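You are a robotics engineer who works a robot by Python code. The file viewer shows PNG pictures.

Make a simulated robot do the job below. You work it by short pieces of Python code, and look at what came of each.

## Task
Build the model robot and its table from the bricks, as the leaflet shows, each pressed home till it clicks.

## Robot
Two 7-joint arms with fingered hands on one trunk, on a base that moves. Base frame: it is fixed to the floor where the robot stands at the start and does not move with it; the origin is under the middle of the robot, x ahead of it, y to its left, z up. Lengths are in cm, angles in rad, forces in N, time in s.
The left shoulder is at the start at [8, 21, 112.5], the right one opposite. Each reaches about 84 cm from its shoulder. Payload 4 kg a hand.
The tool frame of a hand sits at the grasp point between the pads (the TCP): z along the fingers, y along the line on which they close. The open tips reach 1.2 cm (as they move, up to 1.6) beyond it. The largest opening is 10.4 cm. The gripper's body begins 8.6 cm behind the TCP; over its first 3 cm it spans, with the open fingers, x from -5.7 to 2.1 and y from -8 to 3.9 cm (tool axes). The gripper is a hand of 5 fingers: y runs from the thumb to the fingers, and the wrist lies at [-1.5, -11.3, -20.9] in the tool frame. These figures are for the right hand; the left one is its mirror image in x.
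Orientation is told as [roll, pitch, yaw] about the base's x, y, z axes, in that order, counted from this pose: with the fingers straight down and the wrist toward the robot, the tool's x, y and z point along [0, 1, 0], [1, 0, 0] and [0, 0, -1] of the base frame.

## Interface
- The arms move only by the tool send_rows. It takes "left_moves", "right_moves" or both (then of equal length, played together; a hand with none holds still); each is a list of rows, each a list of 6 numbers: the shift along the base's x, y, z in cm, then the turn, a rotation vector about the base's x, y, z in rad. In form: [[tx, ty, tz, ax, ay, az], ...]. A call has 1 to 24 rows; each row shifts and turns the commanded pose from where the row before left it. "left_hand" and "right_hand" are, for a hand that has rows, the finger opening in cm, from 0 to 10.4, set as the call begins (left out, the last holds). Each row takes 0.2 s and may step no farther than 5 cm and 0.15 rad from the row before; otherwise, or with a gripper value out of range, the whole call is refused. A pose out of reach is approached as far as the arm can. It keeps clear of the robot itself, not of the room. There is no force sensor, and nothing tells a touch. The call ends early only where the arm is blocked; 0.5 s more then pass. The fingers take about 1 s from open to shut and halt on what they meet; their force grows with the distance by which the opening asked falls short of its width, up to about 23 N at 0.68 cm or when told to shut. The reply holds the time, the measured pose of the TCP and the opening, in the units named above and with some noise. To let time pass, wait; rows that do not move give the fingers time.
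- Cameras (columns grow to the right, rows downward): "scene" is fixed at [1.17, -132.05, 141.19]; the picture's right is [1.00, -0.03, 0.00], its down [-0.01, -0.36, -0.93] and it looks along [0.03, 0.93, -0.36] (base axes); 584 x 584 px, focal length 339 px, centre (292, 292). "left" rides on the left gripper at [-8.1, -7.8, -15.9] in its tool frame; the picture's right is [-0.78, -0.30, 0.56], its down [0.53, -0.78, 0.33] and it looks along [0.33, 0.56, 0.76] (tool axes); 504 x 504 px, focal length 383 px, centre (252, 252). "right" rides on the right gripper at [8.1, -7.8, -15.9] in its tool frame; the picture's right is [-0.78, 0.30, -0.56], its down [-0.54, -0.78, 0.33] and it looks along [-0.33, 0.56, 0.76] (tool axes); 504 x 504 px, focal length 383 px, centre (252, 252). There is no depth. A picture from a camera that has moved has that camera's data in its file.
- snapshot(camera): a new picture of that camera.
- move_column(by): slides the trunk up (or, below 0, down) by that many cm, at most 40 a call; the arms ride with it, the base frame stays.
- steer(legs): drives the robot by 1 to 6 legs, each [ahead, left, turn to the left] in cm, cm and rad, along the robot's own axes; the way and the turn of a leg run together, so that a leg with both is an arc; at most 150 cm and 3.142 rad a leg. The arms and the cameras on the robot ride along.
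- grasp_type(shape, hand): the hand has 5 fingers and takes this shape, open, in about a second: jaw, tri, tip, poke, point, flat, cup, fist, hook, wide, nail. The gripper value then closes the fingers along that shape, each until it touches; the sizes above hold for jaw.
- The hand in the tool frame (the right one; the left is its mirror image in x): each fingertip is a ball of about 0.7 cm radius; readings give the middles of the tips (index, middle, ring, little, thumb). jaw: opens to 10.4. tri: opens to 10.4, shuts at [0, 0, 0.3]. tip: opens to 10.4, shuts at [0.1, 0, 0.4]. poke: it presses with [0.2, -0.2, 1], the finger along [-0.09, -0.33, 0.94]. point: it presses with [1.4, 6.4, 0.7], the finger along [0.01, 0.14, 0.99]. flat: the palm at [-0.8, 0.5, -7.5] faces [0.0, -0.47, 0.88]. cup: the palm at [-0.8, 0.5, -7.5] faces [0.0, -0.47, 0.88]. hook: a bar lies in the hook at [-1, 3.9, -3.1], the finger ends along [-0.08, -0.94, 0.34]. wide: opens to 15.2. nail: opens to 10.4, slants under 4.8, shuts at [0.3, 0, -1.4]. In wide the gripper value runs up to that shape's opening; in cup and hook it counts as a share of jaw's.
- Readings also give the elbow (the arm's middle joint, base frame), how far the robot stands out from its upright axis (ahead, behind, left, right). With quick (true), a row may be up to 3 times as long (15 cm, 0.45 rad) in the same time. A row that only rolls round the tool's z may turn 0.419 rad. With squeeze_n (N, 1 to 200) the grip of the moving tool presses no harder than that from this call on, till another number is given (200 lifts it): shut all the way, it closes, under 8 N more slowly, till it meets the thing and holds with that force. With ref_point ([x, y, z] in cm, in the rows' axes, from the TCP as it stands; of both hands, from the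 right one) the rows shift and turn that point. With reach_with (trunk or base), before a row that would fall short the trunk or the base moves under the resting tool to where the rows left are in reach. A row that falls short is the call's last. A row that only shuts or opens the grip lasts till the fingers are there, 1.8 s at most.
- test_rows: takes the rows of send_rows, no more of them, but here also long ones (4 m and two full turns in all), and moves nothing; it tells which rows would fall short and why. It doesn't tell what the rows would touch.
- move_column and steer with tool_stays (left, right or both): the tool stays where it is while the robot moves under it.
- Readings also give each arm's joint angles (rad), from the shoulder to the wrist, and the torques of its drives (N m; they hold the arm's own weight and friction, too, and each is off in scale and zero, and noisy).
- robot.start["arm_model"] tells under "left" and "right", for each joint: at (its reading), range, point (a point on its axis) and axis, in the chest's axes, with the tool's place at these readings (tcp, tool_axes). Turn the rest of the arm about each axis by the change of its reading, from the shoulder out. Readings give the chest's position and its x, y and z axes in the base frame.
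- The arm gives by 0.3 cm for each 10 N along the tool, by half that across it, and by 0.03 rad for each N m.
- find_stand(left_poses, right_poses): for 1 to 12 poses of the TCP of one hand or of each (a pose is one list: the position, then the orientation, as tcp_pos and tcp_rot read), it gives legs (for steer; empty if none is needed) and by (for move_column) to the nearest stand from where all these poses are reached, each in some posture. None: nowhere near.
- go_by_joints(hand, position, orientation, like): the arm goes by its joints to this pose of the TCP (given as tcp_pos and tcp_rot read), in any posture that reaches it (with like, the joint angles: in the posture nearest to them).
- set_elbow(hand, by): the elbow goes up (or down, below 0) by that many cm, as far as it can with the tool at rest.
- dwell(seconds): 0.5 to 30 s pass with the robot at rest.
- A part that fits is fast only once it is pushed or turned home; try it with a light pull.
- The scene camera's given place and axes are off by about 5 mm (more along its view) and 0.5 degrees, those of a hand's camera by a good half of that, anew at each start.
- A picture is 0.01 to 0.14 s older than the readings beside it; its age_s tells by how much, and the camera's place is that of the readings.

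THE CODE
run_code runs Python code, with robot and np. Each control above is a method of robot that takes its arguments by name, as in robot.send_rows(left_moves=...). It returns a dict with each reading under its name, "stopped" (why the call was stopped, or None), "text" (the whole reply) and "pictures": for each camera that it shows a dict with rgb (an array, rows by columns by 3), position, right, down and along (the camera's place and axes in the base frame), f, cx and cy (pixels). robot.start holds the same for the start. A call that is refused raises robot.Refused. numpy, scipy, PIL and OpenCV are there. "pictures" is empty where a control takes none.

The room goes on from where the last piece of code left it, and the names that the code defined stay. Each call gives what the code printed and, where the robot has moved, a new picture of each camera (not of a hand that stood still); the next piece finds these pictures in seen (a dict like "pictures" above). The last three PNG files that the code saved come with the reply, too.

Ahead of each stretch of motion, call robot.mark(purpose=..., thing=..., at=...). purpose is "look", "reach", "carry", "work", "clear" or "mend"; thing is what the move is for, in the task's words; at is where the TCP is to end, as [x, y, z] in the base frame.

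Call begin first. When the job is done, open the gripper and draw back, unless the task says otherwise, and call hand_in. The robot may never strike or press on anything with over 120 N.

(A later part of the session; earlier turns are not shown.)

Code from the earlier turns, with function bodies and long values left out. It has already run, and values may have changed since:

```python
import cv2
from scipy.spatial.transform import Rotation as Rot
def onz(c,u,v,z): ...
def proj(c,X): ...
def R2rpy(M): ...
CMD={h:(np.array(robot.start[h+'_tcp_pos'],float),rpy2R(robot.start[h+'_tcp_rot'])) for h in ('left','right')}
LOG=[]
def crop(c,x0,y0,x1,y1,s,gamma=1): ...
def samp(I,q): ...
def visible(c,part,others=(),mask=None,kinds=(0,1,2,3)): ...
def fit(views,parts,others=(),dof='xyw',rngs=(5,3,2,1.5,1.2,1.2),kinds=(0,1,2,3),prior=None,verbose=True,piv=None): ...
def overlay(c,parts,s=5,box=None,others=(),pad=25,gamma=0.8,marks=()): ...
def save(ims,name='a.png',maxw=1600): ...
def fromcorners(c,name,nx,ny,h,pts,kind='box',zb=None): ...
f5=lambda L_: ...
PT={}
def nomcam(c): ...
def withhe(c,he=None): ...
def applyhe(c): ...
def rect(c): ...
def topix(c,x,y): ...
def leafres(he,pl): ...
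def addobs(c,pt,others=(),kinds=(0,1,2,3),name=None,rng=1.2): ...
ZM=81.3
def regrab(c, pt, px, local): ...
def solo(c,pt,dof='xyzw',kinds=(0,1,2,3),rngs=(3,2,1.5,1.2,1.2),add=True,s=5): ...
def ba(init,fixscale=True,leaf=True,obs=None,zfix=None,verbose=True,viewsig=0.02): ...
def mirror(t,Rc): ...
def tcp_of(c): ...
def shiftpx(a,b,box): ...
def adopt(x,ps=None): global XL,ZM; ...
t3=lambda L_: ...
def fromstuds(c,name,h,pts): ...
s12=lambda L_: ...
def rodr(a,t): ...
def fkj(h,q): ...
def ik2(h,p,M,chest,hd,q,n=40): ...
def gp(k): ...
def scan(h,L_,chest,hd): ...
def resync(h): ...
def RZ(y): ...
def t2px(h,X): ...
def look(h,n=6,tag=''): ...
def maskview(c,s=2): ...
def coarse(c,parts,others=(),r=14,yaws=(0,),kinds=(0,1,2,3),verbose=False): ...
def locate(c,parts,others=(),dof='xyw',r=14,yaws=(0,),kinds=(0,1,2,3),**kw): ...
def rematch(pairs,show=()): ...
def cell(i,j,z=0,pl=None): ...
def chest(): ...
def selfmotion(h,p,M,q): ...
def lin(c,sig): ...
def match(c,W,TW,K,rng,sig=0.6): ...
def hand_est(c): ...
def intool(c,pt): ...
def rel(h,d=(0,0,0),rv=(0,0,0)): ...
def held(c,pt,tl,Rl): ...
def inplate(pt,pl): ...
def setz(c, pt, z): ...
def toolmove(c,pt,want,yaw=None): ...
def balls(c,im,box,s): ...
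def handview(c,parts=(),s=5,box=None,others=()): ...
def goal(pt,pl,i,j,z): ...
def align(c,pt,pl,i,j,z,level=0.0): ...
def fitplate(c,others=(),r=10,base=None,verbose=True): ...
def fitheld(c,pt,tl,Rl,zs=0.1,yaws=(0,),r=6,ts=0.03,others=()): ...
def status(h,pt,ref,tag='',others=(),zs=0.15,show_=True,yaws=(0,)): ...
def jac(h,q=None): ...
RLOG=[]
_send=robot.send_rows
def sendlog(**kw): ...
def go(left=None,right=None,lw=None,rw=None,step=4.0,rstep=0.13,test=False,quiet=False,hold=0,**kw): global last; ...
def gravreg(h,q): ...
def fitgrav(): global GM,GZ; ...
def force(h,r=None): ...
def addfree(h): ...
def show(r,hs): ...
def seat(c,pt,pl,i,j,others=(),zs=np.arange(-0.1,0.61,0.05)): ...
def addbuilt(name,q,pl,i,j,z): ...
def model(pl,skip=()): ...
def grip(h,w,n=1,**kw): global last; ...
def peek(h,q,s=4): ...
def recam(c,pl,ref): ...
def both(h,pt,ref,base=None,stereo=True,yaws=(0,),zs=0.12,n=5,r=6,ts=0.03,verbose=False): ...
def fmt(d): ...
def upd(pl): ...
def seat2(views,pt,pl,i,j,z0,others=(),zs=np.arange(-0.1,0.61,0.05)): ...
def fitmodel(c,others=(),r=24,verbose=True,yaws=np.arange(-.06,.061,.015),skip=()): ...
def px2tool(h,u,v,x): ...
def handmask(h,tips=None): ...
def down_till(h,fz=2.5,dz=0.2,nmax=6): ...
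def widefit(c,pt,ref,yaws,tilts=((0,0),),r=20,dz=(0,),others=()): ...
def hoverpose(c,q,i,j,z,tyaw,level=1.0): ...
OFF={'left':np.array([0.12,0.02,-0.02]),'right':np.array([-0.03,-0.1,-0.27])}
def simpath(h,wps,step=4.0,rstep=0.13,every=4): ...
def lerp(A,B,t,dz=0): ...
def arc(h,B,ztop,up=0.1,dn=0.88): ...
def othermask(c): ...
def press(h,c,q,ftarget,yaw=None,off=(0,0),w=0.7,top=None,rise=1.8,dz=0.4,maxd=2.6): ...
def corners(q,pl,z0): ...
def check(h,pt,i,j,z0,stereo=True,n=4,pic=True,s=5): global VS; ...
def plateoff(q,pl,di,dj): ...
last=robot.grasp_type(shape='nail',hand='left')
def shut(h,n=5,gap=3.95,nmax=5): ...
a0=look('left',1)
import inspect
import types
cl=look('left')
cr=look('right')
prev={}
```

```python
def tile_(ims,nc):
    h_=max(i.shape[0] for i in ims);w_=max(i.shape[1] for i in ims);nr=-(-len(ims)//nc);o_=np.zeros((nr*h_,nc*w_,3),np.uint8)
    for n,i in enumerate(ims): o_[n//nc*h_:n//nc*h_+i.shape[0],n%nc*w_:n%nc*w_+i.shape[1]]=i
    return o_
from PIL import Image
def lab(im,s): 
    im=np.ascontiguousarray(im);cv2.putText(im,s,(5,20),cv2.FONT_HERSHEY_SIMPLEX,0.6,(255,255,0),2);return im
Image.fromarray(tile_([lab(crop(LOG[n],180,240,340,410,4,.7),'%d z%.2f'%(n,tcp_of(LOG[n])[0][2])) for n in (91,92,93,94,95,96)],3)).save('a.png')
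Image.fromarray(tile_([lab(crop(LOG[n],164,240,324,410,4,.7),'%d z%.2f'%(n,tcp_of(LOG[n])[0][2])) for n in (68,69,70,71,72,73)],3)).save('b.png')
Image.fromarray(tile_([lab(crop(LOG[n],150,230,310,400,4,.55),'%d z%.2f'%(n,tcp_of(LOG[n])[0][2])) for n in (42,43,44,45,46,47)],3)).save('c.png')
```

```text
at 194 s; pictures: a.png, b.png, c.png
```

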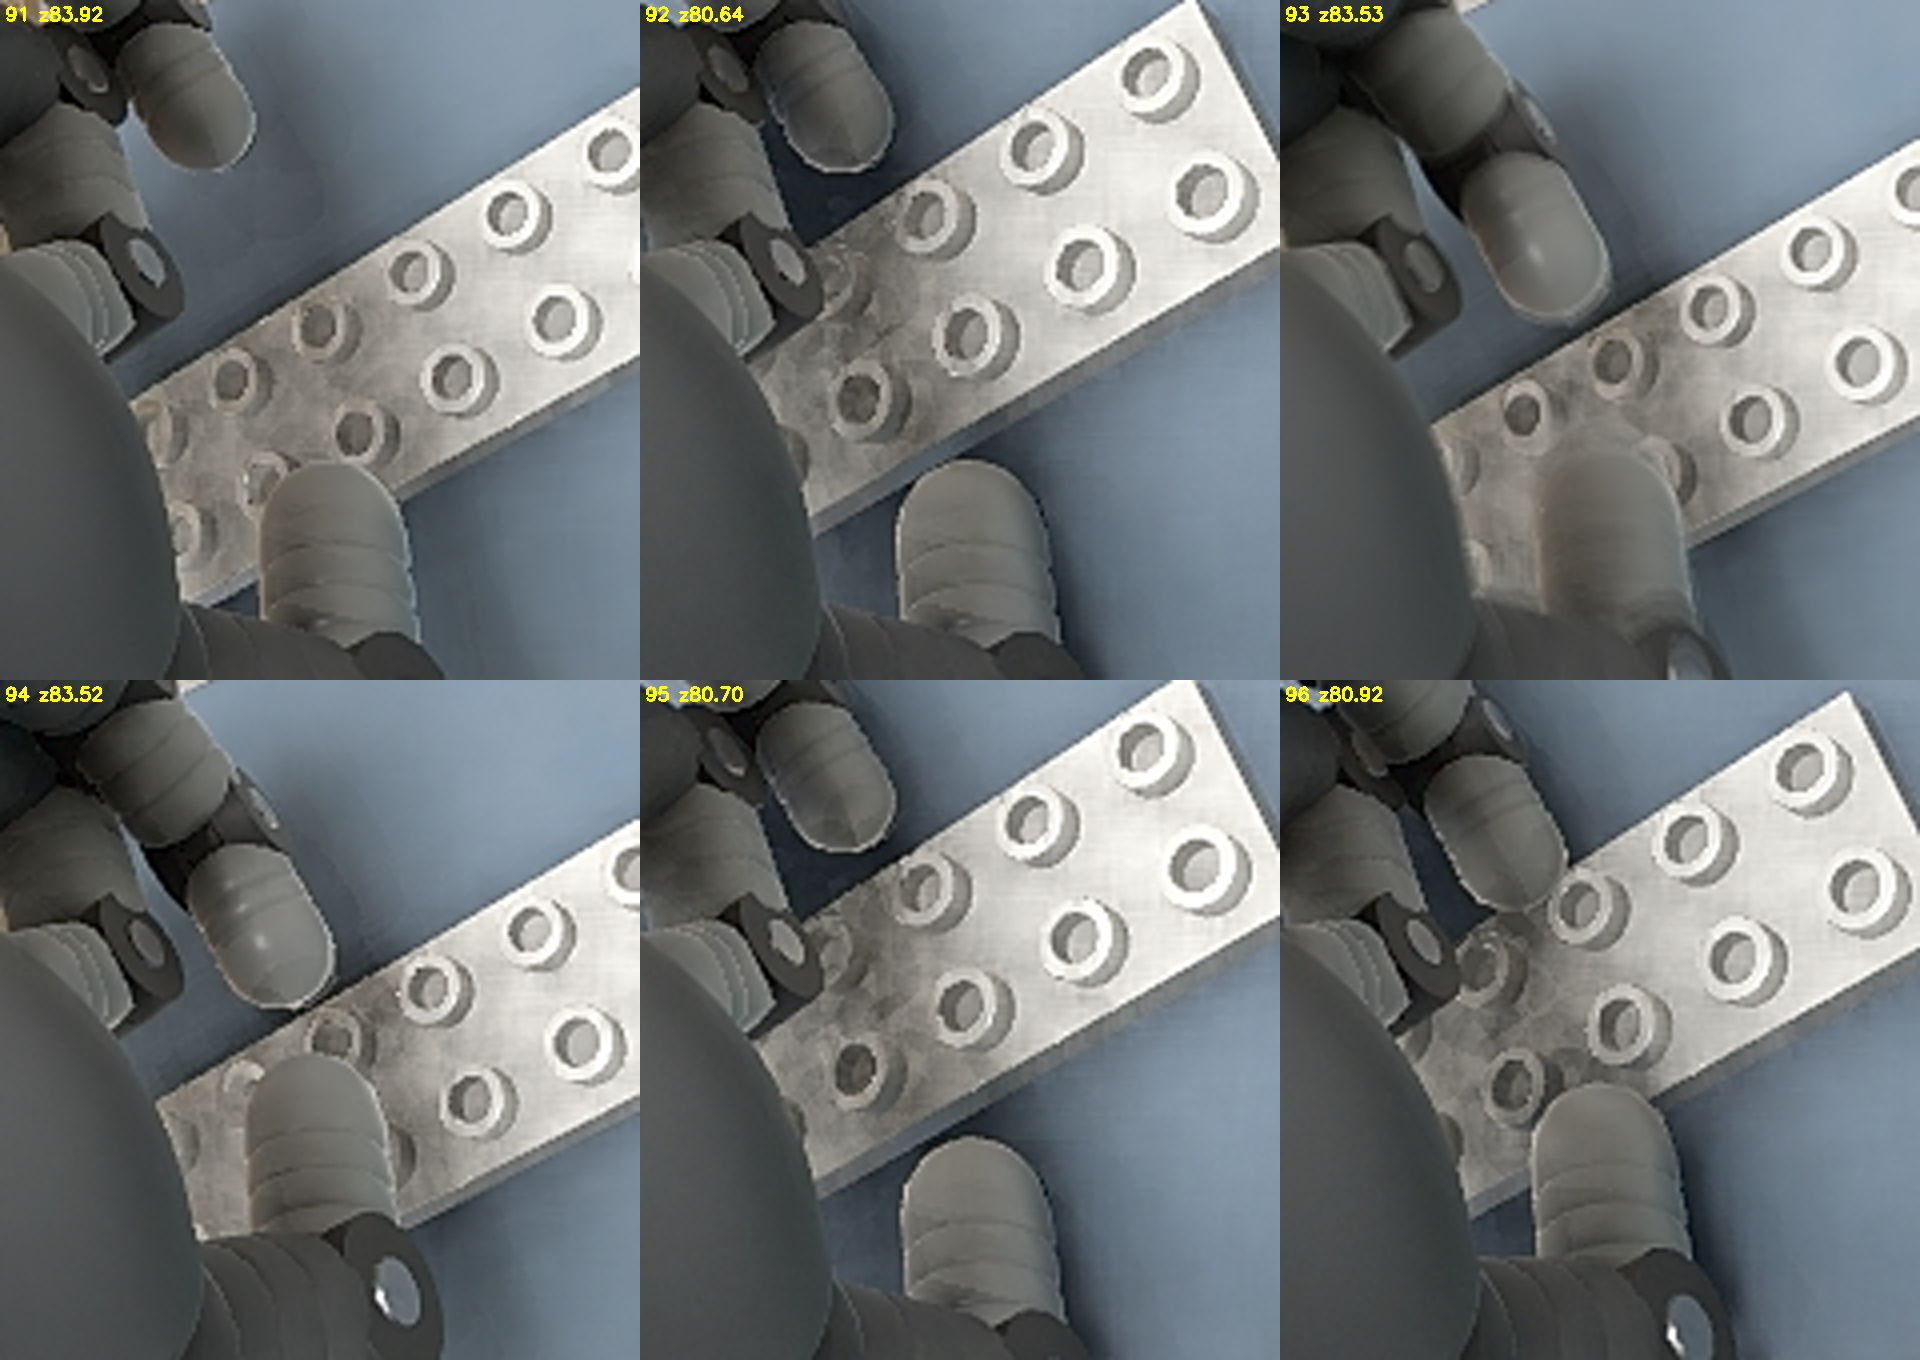

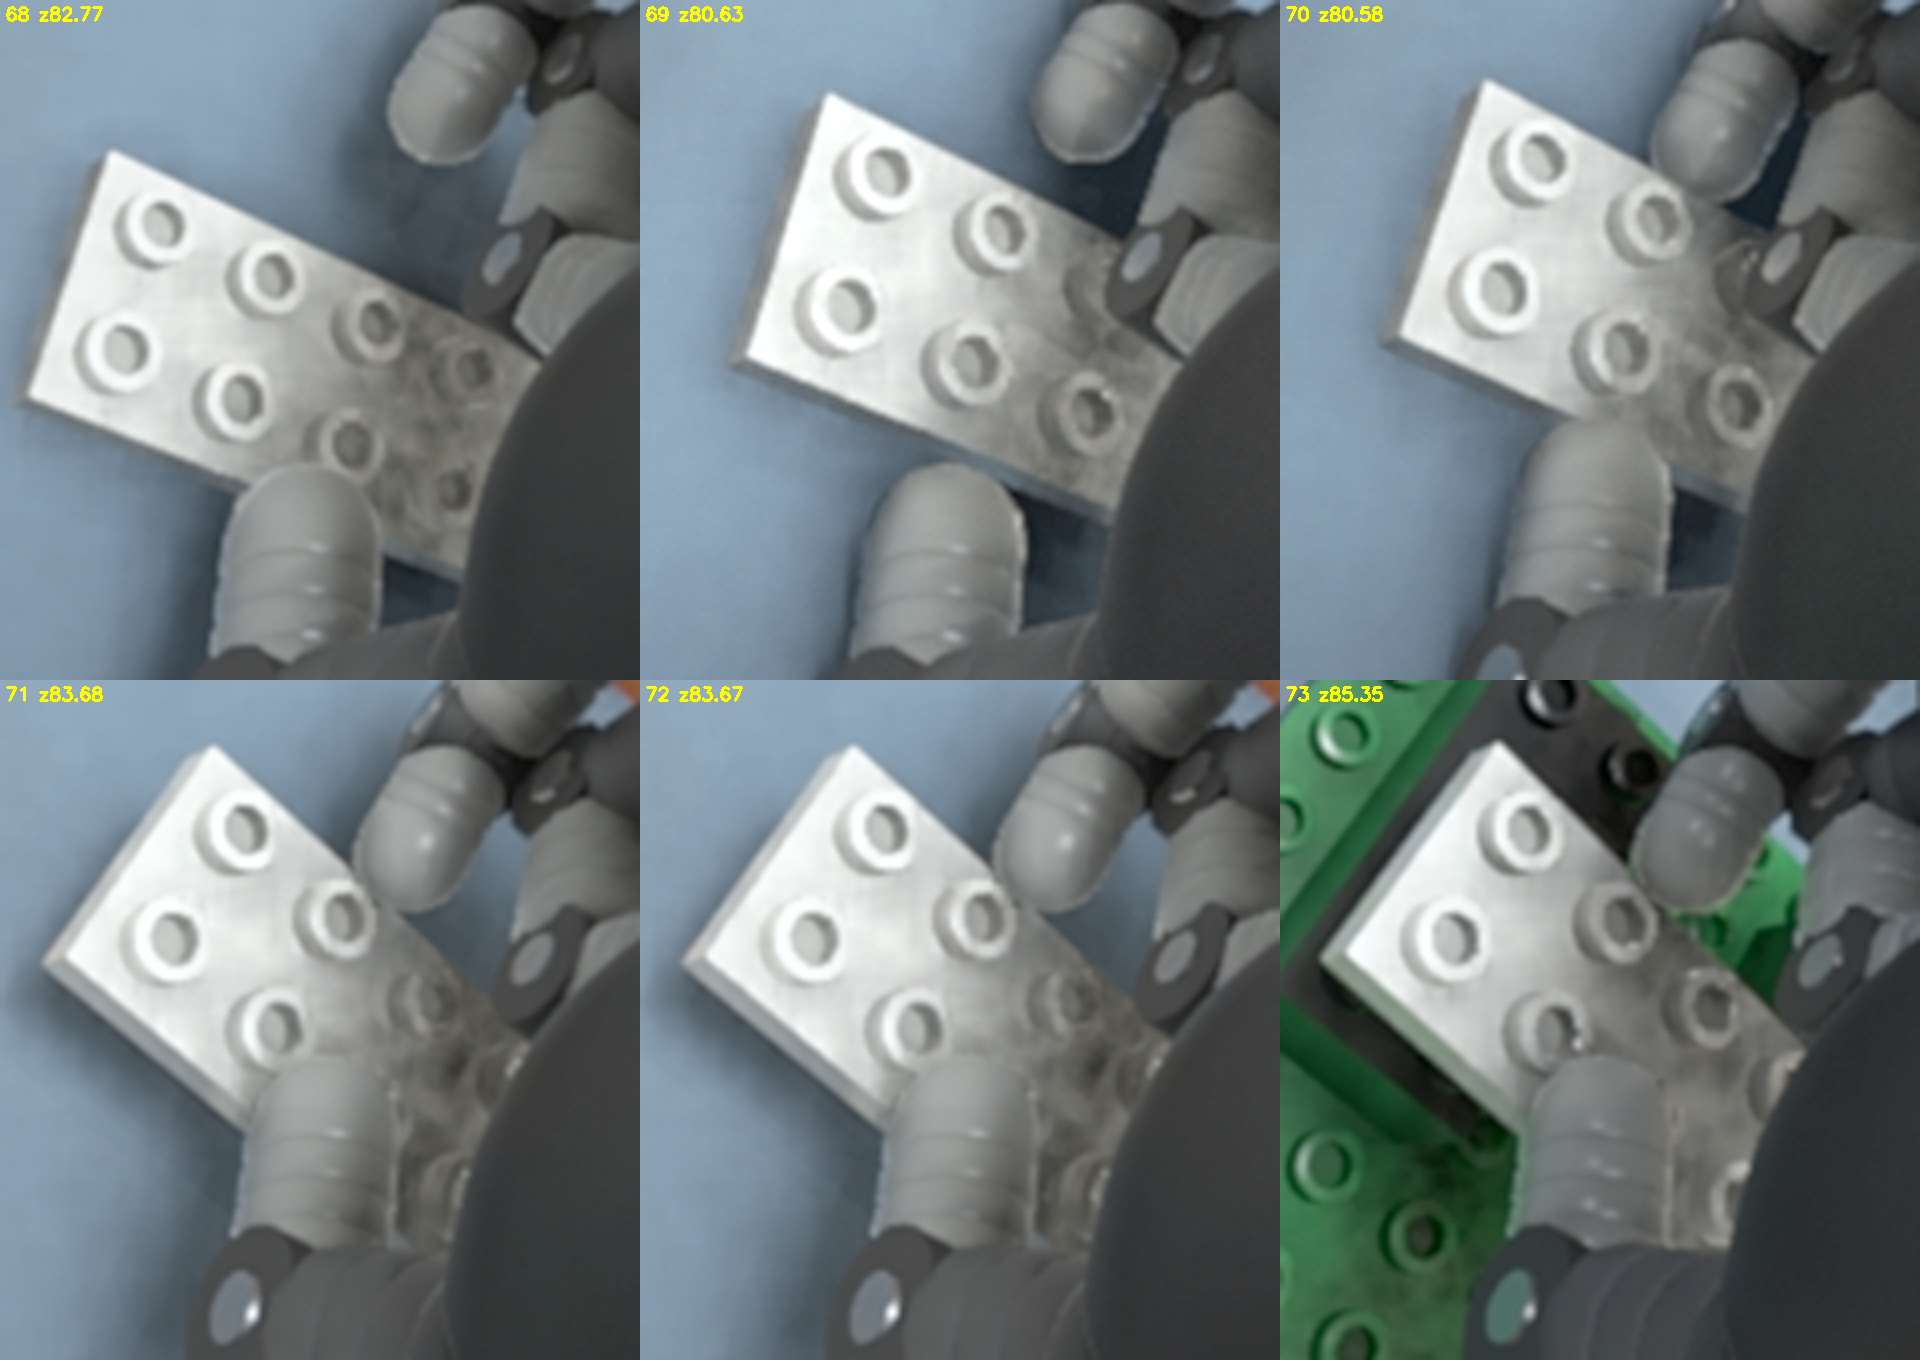

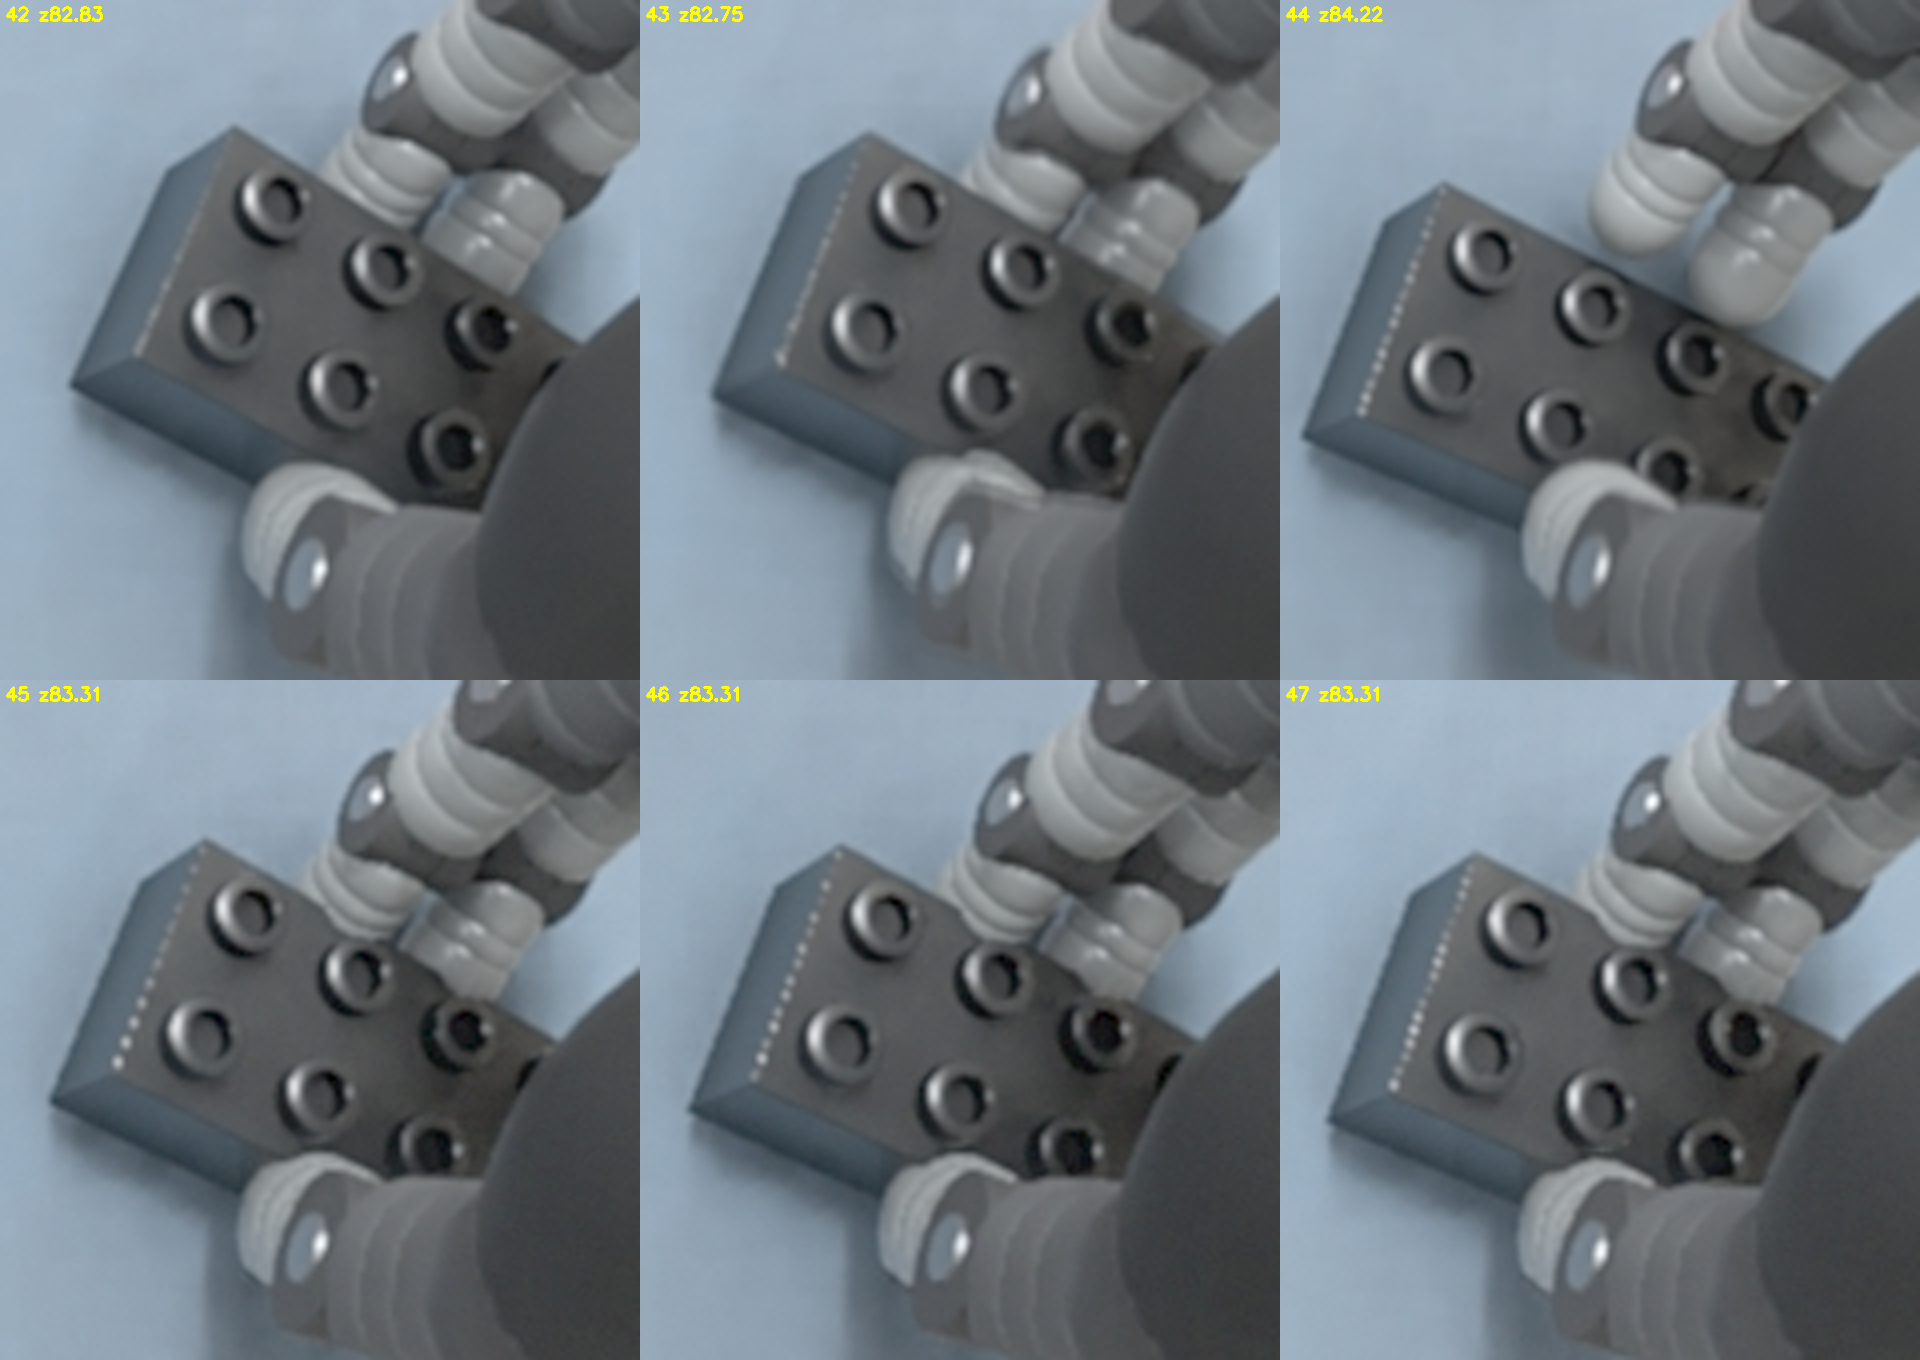

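```python
r,kw=RLOG[0];print(r['t'],r['left_tcp_pos'],r['left_grip_width'],r['left_fingertips'],force('left',r),kw)
Image.fromarray(tile_([lab(crop(LOG[n],190,230,350,400,3,.55),'%d z%.2f'%(n,tcp_of(LOG[n])[0][2])) for n in range(17,29)],4)).save('a.png')
print([k for k in LOG[20].keys()])
for n in range(17,29): print(n,{k:v for k,v in LOG[n].items() if k in('t','age_s','w')})
```

```text
27.6 [61.6, 30.57, 84.31] 1.49 [[-0.97, 1.41, 0.51], [0.87, 1.61, 0.52], [2.48, -0.57, -6.08], [3.69, -0.65, -6.69], [0.08, -2.16, 0.47]] [1.8 0.8 8.3] {'squeeze_n': 2.5}
['position', 'right', 'down', 'along', 'f', 'cx', 'cy', 'age_s', 'rgb', 'h', 'tag', 'r', 'R0', 'p0', 'mask', 'tips', 'rd', 'cmd', 'w', ('g', 0.8), ('l', 0.6, 2.2)]
17 {'age_s': 0.095, 'w': 4.89}
18 {'age_s': 0.068, 'w': 2.61}
19 {'age_s': 0.081, 'w': 2.27}
20 {'age_s': 0.097, 'w': 4.38}
21 {'age_s': 0.068, 'w': 1.68}
22 {'age_s': 0.071, 'w': 1.57}
23 {'age_s': 0.071, 'w': 1.57}
24 {'age_s': 0.074, 'w': 1.42}
25 {'age_s': 0.095, 'w': 1.31}
26 {'age_s': 0.098, 'w': 1.49}
27 {'age_s': 0.098, 'w': 1.49}
28 {'age_s': 0.086, 'w': 3.9}
at 194 s; pictures: a.png
```

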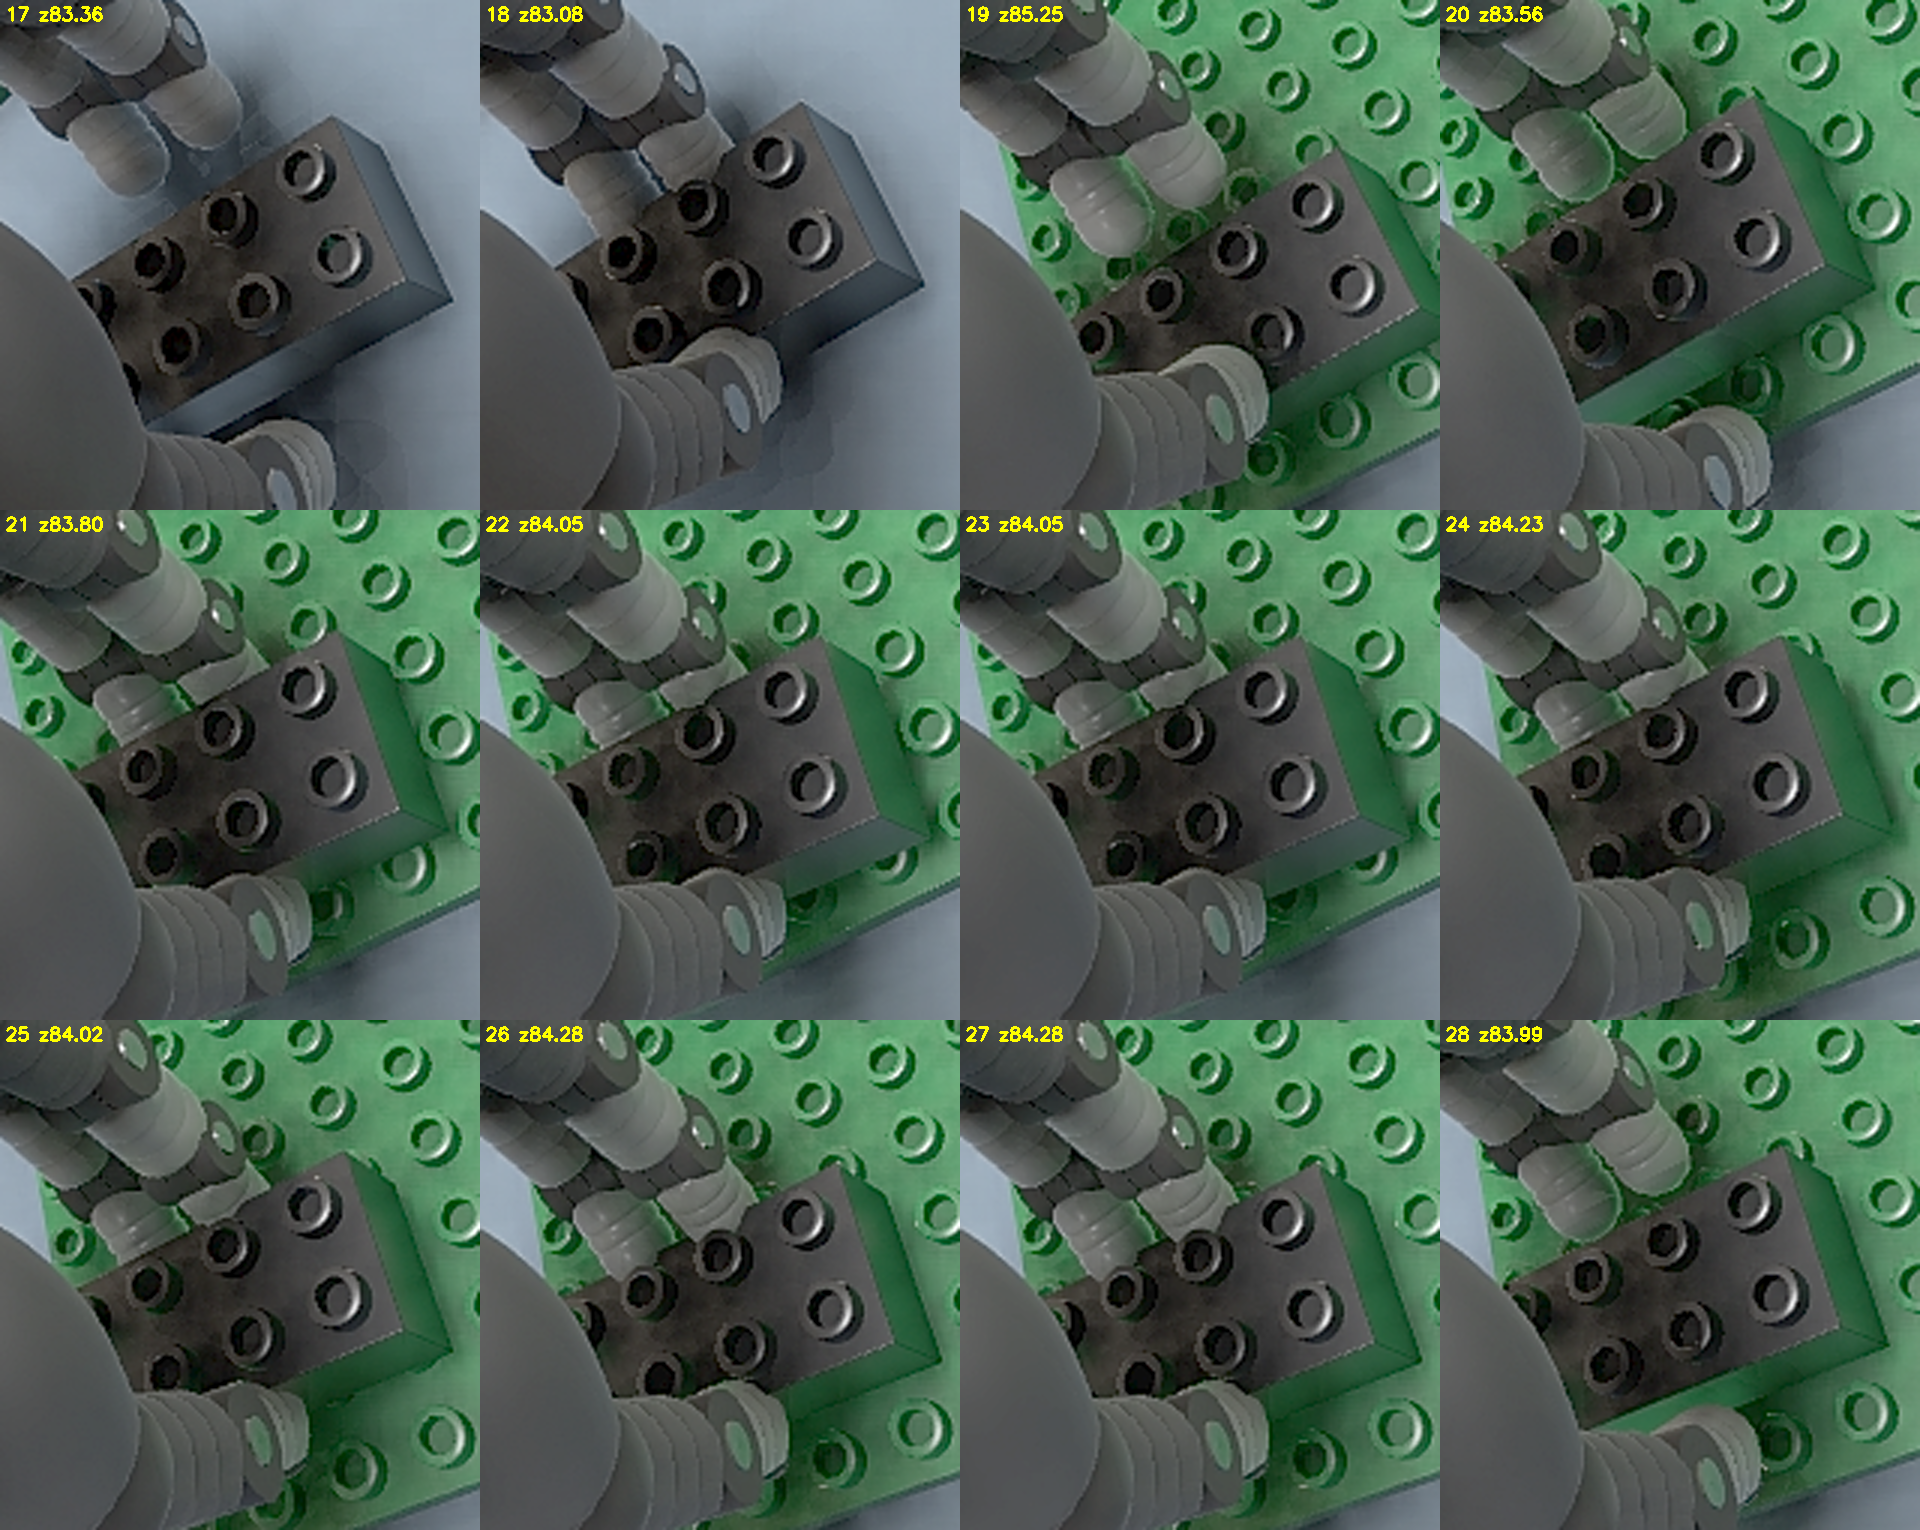

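```python
pb=PT['blackB'].copy(np.array([57.7,-34.8,81.3]),np.eye(3))
print(PT['blackB'].p,PT['blackB'].yaw,PT['blackB'].nx,PT['blackB'].ny)
for n in range(35,50):
    cc=LOG[n]
    if cc['h']!='right': continue
    p_,M_=tcp_of(cc)
    if p_[1]>-20: continue
    yaw_=R2rpy(M_)[2]
    qq=PT['blackB'].copy(np.array([57.7,-34.8,81.3]),Rot.from_euler('z',yaw_+np.pi/2).as_matrix())
    try:
        coarse(cc,qq,(),24,np.arange(-.15,.151,.03));fit(cc,qq,(),dof='xyzuvw',prior={'z':.5,'u':.3,'v':.3},rngs=(3,2.4,2,1.5,1.2,1.2),verbose=False)
        t_,Rl_=intool(cc,qq);print(n,'w',cc['w'],'tcp z %.2f'%p_[2],'brick',qq.p.round(2),'yaw %.3f'%qq.yaw,'tilt(tool)',Rl_[:2,2].round(3),'in tool',t_.round(2),np.array(cc['tips'])[[0,1,4]].tolist())
    except Exception as e: print(n,e)
```

```text
[52.271 19.656 81.301] -1.4756071167715432 4 2
35 w 4.83 tcp z 88.74 brick [ 57.88 -34.87  81.14] yaw 2.251 tilt(tool) [0.017 0.013] in tool [-0.33  0.29  7.6 ] [[0.9, 3.21, 0.32], [-0.84, 3.08, 0.43], [0.03, -3.3, 0.36]]
36 w 4.43 tcp z 82.94 brick [ 57.83 -34.76  81.2 ] yaw 2.254 tilt(tool) [ 0.012 -0.008] in tool [-0.17 -0.01  1.75] [[0.88, 2.9, 0.36], [-0.94, 2.91, 0.32], [0.11, -2.92, 0.28]]
37 w 2.92 tcp z 83.22 brick [ 57.97 -34.71  81.19] yaw 2.282 tilt(tool) [-0.026 -0.01 ] in tool [-0.16 -0.03  2.03] [[0.8, 2.01, 0.38], [-0.9, 2.12, 0.38], [0.11, -1.98, 0.2]]
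39 w 2.58 tcp z 84.74 brick [ 57.72 -34.86  81.25] yaw 2.289 tilt(tool) [ 0.015 -0.008] in tool [-0.19 -0.12  3.49] [[0.93, 2.11, 0.34], [-0.9, 2.12, 0.38], [0.04, -2.17, 0.33]]
41 w 3.6 tcp z 82.57 brick [ 57.89 -34.75  81.18] yaw 2.311 tilt(tool) [-0.029 -0.019] in tool [-0.04  0.08  1.39] [[0.92, 2.56, 0.47], [-0.94, 2.68, 0.47], [-0.06, -2.79, 0.27]]
42 w 3.0 tcp z 82.83 brick [ 57.81 -34.91  81.28] yaw 2.307 tilt(tool) [ 0.006 -0.023] in tool [-0.05 -0.02  1.56] [[0.85, 2.11, 0.39], [-0.88, 2.28, 0.32], [0.04, -2.11, 0.27]]
43 w 2.87 tcp z 82.75 brick [ 57.82 -34.88  81.28] yaw 2.348 tilt(tool) [ 0.012 -0.021] in tool [-0.04 -0.04  1.47] [[0.98, 1.92, 0.39], [-0.88, 2.06, 0.23], [0.02, -2.02, 0.22]]
44 w 2.46 tcp z 84.22 brick [ 57.62 -35.    81.2 ] yaw 2.378 tilt(tool) [ 0.012 -0.015] in tool [-0.08 -0.17  3.02] [[0.86, 2.04, 0.44], [-0.85, 1.97, 0.42], [0.02, -2.02, 0.31]]
45 w 1.6 tcp z 83.31 brick [ 57.53 -35.11  81.35] yaw 2.430 tilt(tool) [ 0.012 -0.007] in tool [-0.08 -0.29  1.96] [[0.98, 1.53, 0.51], [-0.78, 1.8, 0.53], [0.0, -2.23, 0.5]]
46 w 1.6 tcp z 83.31 brick [ 57.53 -35.1   81.35] yaw 2.452 tilt(tool) [ 0.012 -0.01 ] in tool [-0.09 -0.32  1.96] [[0.98, 1.53, 0.51], [-0.78, 1.8, 0.53], [0.0, -2.23, 0.5]]
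47 w 1.6 tcp z 83.31 brick [ 57.49 -35.14  81.37] yaw 2.468 tilt(tool) [ 0.016 -0.01 ] in tool [-0.1  -0.39  1.94] [[0.98, 1.53, 0.51], [-0.78, 1.8, 0.53], [0.0, -2.23, 0.5]]
48 w 1.75 tcp z 84.47 brick [ 57.76 -35.04  81.46] yaw 2.498 tilt(tool) [-0.057 -0.058] in tool [-0.32  0.23  3.01] [[0.93, 1.4, 0.41], [-0.88, 1.62, 0.4], [0.08, -2.11, 0.37]]
at 194 s; pictures: none, as the robot has not moved
```

```python
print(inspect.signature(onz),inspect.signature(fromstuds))
# two near studs in the left picture
u1=np.array([100+378/4,380+428/4]);u2=np.array([100+460/4,380+447/4])
zt=ZM+0.64+0.44
P1=onz(cl,*u1,zt) if len(inspect.signature(onz).parameters)==4 else onz(cl,u1,zt)
P2=onz(cl,*u2,zt) if len(inspect.signature(onz).parameters)==4 else onz(cl,u2,zt)
print(P1,P2,np.linalg.norm(P1-P2))
d=(P1-P2)/np.linalg.norm(P1-P2);ax=np.array([-d[1],d[0],0]);ax*=np.sign(ax[1])
pw=PT['wplB'].copy(np.r_[((P1+P2)/2+4*ax)[:2],ZM],Rot.from_euler('z',np.arctan2(-ax[1],-ax[0])).as_matrix())
cr['mask']=othermask(cr);kr=recam(cr,fitmodel(cr),fitmodel(cl))
coarse(kr,pw,(),14,np.arange(-.2,.21,.04));fit([cl,kr],pw,(),dof='xyw',rngs=(3,2.4,2,1.5,1.2))
save([overlay(cl,[pw],4,(150,420,290,504)),overlay(kr,[pw],5,(300,90,400,170))],'a.png',2000)
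```

```text
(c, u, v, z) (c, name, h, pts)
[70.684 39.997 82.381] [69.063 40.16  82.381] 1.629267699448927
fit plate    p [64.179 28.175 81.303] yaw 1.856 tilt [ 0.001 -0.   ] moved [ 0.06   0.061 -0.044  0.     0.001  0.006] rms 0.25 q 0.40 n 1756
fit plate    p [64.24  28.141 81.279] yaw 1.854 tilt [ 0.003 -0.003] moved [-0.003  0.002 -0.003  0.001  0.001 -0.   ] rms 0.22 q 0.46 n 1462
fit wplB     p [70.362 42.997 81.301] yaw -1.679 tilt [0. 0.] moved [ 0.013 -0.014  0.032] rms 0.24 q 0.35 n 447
at 194 s; pictures: a.png
```

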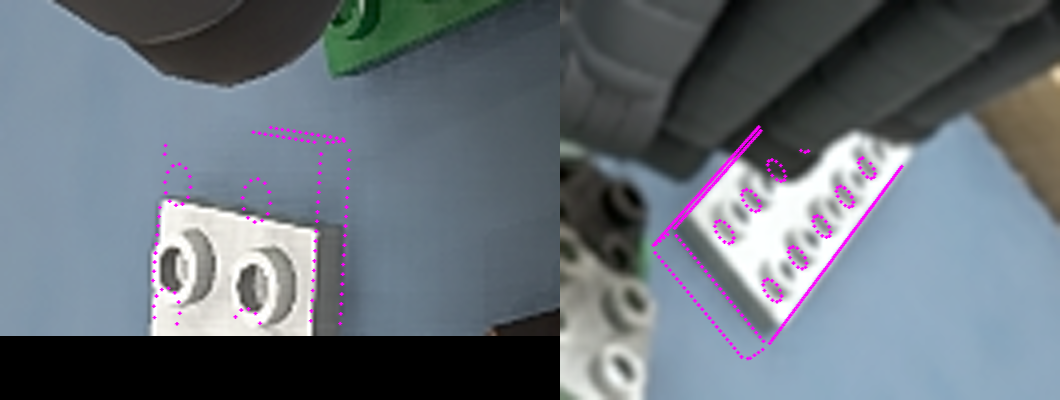

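```python
pw=PT['wplB'].copy(np.r_[((P1+P2)/2+4*ax)[:2],ZM],Rot.from_euler('z',-1.675).as_matrix())
fit([cl,kr],pw,(),dof='xyw',rngs=(2,1.5,1.2))
PT['wplB']=pw
gy=pw.yaw+np.pi/2
N=RZ(gy);tg=pw.p-N@np.array([-1.85,0,-0.66])
B=(tg+[0,0,2.6]+OFF['left'],N)
robot.mark(purpose='mend',thing='second white 2x6 plate',at=[float(v) for v in tg])
go(left=arc('left',B,86.0),lw=4.2,step=3,hold=1)
c=look('left');q=pw.copy();coarse(c,q,(),8,(-.03,0,.03));fit(c,q,(),dof='xyw',rngs=(2,1.5,1.2,1.2));print(intool(c,q)[0])
bb_=PT['brownB'].copy();coarse(c,bb_,(),10,(-.05,0,.05));fit(c,bb_,(),dof='xyw',rngs=(2,1.5,1.2))
save([overlay(c,[q,bb_],3,(120,220,460,504),gamma=.8)],'a.png',2000)
```

```text
fit wplB     p [70.476 44.081 81.301] yaw -1.679 tilt [0. 0.] moved [ 0.203  0.023 -0.004] rms 0.27 q 0.42 n 396
left t 197.0 pos [70.74 45.85 83.01] rot [-0.004  0.004 -0.109] err [-0.06 -0.09 -0.21] [-0.004  0.004 -0.001] w 4.29 F [-0.7  0.1  1. ] el [ 33.  62. 108.] 
fit wplB     p [70.417 44.073 81.301] yaw -1.674 tilt [0. 0.] moved [-0.026  0.04   0.004] rms 0.32 q 0.38 n 368
[-1.656  0.021  1.714]
fit brownB   p [64.464 42.463 81.301] yaw -2.307 tilt [0. 0.] moved [ 0.021  0.031 -0.001] rms 0.35 q 0.37 n 206
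at 197 s; pictures: scene, left, a.png
```

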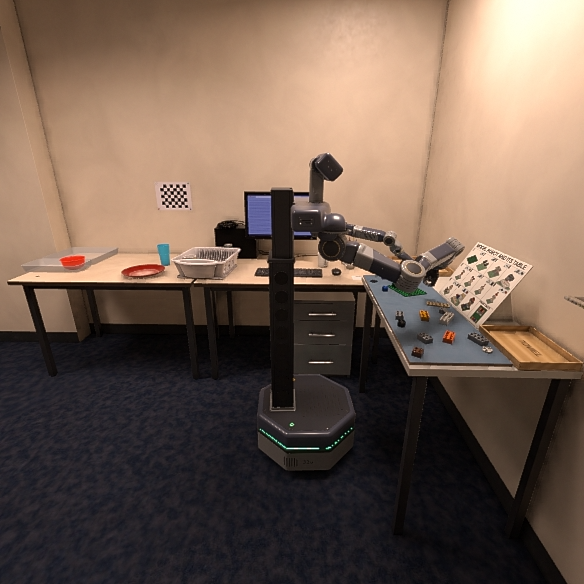

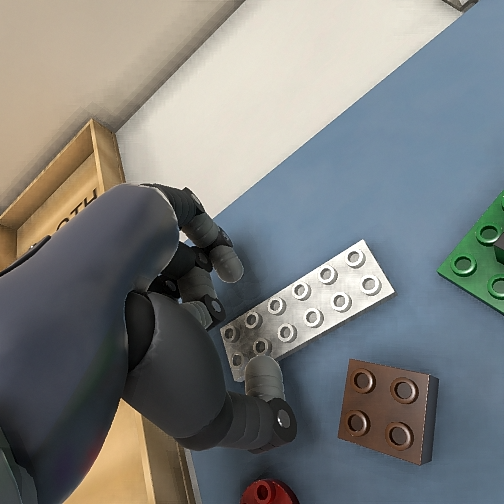

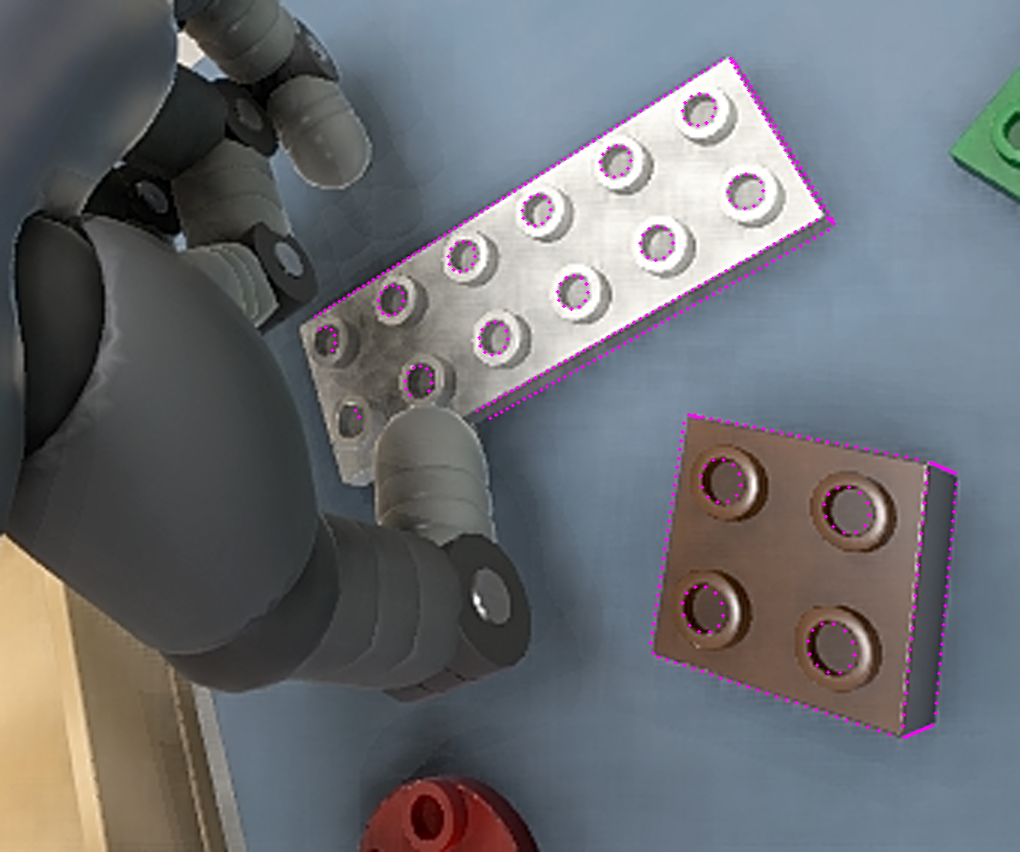

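```python
p_,M_=tcp_of(c);out=[]
for offx in (-0.25,-1.05,-1.85):
    N=RZ(q.yaw+np.pi/2);tg=q.p-N@np.array([offx,-0.03,-0.8])
    sh=lambda o: o.copy(p_+M_@N.T@(o.p-tg),M_@N.T@o.R)
    im=c['rgb'].copy();im=cv2.resize(im,None,fx=2,fy=2)
    for o in (bb_,PT['red']):
        o2=sh(o);cs=np.array([[sx*1.6,sy*1.6,z] for z in (0,o.h) for sx,sy in ((-1,-1),(1,-1),(1,1),(-1,1))]);U=proj(c,o2.p+cs@o2.R.T)*2
        for a_,b_ in [(0,1),(1,2),(2,3),(3,0),(4,5),(5,6),(6,7),(7,4),(0,4),(1,5),(2,6),(3,7)]: cv2.line(im,tuple(int(v) for v in U[a_]),tuple(int(v) for v in U[b_]),(255,255,0),1)
    out.append(im[500:1008,360:960])
Image.fromarray(tile_(out,3)).save('a.png')
```

```text
at 197 s; pictures: a.png
```

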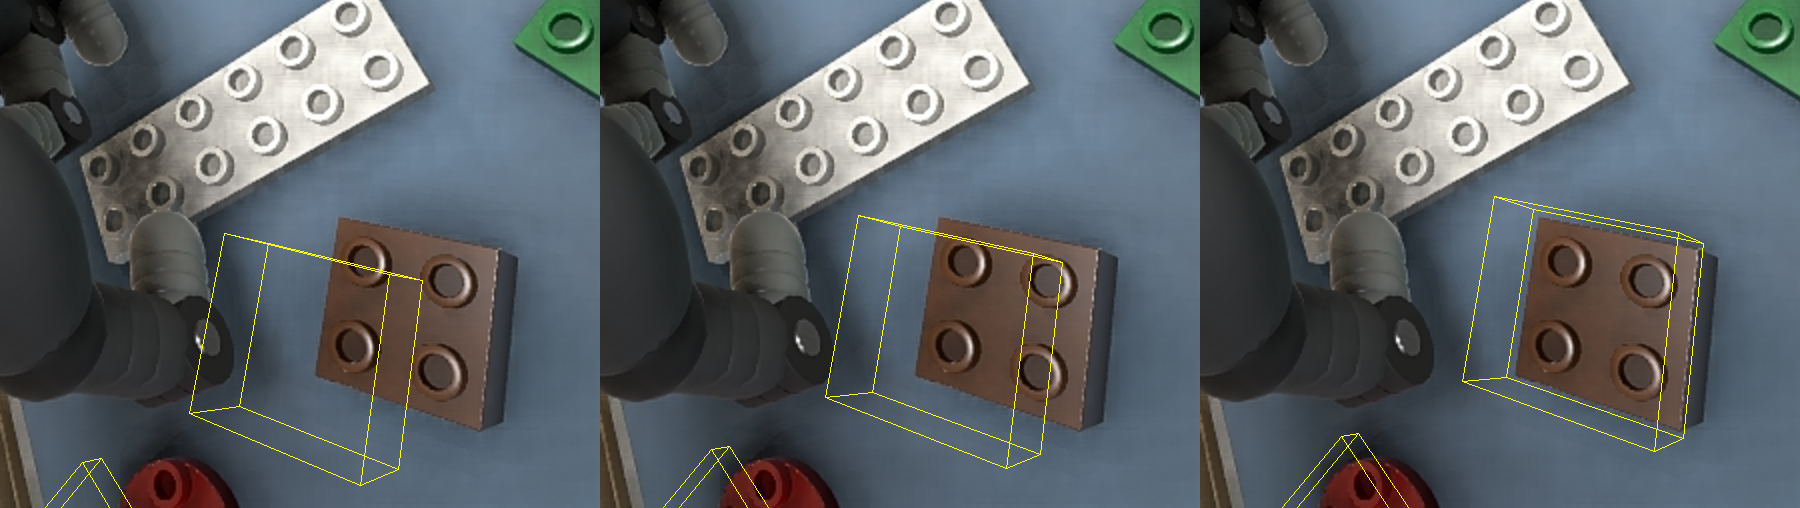

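```python
def gapof(r,h): t=np.array(r[h+'_fingertips']);return t[0,1]-t[4,1]
def closepoll(h,n,gmin=3.5,tmax=2.0,rows=None):
    global last,POLL
    last=sendlog(**{h+'_moves':rows or [[0.]*6],h+'_hand':0.0},squeeze_n=n);POLL=[(last['t'],gapof(last,h),last,last['pictures'].get(h))];ta=last['t']
    if rows: CMD[h]=(CMD[h][0]+np.sum(rows,0)[:3],CMD[h][1])
    for k in range(25):
        g=[x[1] for x in POLL]
        if g[-1]<gmin or POLL[-1][0]-ta>tmax: break
        old=[x[1] for x in POLL if x[0]<=POLL[-1][0]-0.35]
        if old and np.mean(g[-2:])>old[-1]-0.08: break
        r=robot.snapshot(camera=h);POLL.append((r['t'],gapof(r,h),r,r['pictures'].get(h)))
    return POLL[-1][1]
def showpoll(h):
    for t,g,r,_ in POLL: print('  t',t,'gap %.2f'%g,'z',r[h+'_tcp_pos'][2],'F',force(h,r),np.array(r[h+'_fingertips'])[[0,4]].tolist())
W=toolmove(c,q,(-1.85,-0.03,-0.66),q.yaw+np.pi/2)
go(left=[(W[0]+[0,0,1.0],W[1]),(W[0]+[0,0,-0.3],W[1])],step=1.0)
down_till('left',5.5,0.15,3)
a0=last['pictures']['left']
g_=closepoll('left',5)
if 3.0<g_<4.5:
    go(left=[rel('left',(0,0,2.4))],step=0.8)
showpoll('left');print(np.array(last['left_fingertips'])[[0,4]])
c2=look('left')
pics=[a0]+[x[3] for x in POLL][::max(1,len(POLL)//4)][:4]+[c2]
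Image.fromarray(tile_([crop(x,200,220,420,420,3,.8) for x in pics],3)).save('a.png')
```

```text
left t 198.4 pos [70.77 46.08 80.54] rot [ 0.003 -0.006 -0.103] err [-0.08 -0.04 -0.01] [-0.    -0.003 -0.001] w 4.3 F [-0.3  0.4  2.9] el [ 33.  62. 106.] 
left t 198.8 pos [70.77 46.08 80.53] rot [ 0.003 -0.006 -0.103] err [-0.08 -0.04  0.13] [-0.    -0.003 -0.001] w 4.33 F [-1.9  0.9  5.9] el [ 33.  62. 106.] 
Traceback (most recent call last):
  File "code94", line 18, in <module>
    a0=last['pictures']['left']
       ~~~~~~~~~~~~~~~~^^^^^^^^
KeyError: 'left'
at 199 s; pictures: scene, left
```

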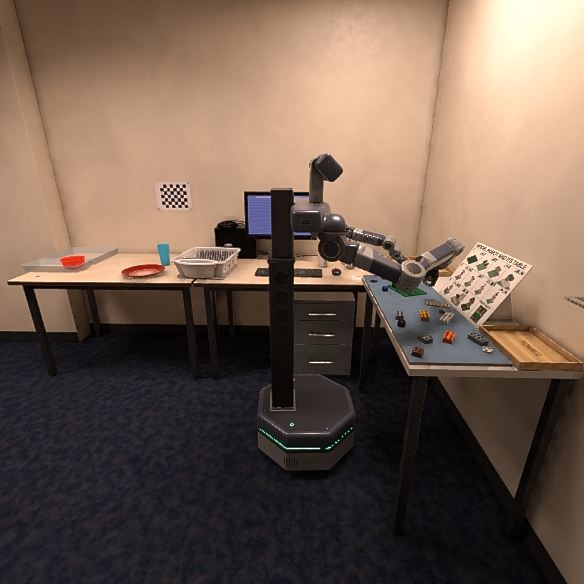

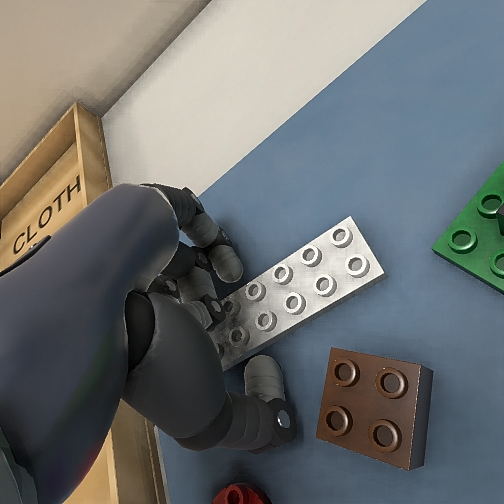

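```python
r=robot.snapshot(camera='left');print(r.keys())
a0=look('left');q=q.copy();fit(a0,q,(),dof='xyw',rngs=(2,1.5,1.2,1.2));print(intool(a0,q)[0])
```

```text
dict_keys(['stopped', 'text', 'taken', 'pictures'])
fit wplB     p [70.402 44.058 81.301] yaw -1.675 tilt [0. 0.] moved [-0.015 -0.016 -0.001] rms 0.28 q 0.28 n 345
[-1.949 -0.198 -0.678]
at 199 s; pictures: none, as the robot has not moved
```

```python
def closepoll(h,n,gmin=3.75,nmax=4,n0=4):
    global last,POLL
    last=sendlog(**{h+'_moves':[[0.]*6]*n0,h+'_hand':0.0},squeeze_n=n);POLL=[(last['t'],gapof(last,h),last,robot.snapshot(camera=h)['pictures'][h])]
    for k in range(nmax):
        g=[x[1] for x in POLL]
        if g[-1]<gmin or (len(g)>1 and g[-1]>g[-2]-0.12): break
        last=sendlog(**{h+'_moves':[[0.]*6]});POLL.append((last['t'],gapof(last,h),last,robot.snapshot(camera=h)['pictures'][h]))
    return POLL[-1][1]
g_=closepoll('left',5)
if 3.0<g_<4.6:
    go(left=[rel('left',(0,0,2.4))],step=0.8)
showpoll('left');print(np.array(last['left_fingertips'])[[0,4]])
c2=look('left')
pics=[a0]+[x[3] for x in POLL][:4]+[c2]
Image.fromarray(tile_([crop(x,180,200,400,410,3,.8) for x in pics],3)).save('a.png')
```

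```text
left t 202.6 pos [70.79 45.93 82.77] rot [ 0.004 -0.003 -0.103] err [-0.06 -0.19 -0.03] [ 0.001  0.    -0.001] w 0.01 F [ 0.3 -0.1 -0.4] el [ 33.  62. 107.] 
  t 200.1 gap 4.32 z 80.52 F [0.6 3.  5.6] [[-0.34, 1.53, -1.46], [-0.28, -2.79, -1.48]]
  t 200.8 gap 4.06 z 80.67 F [-1.8  2.1  9. ] [[-0.36, 1.45, -1.4], [-0.18, -2.61, -1.43]]
  t 201.5 gap 3.11 z 80.61 F [-0.2 -0.1  7.9] [[-0.44, 0.92, -1.44], [-0.14, -2.19, -1.72]]
[[-0.37  0.34 -1.3 ]
 [-0.29 -1.28 -1.38]]
at 203 s; pictures: scene, left, a.png
```

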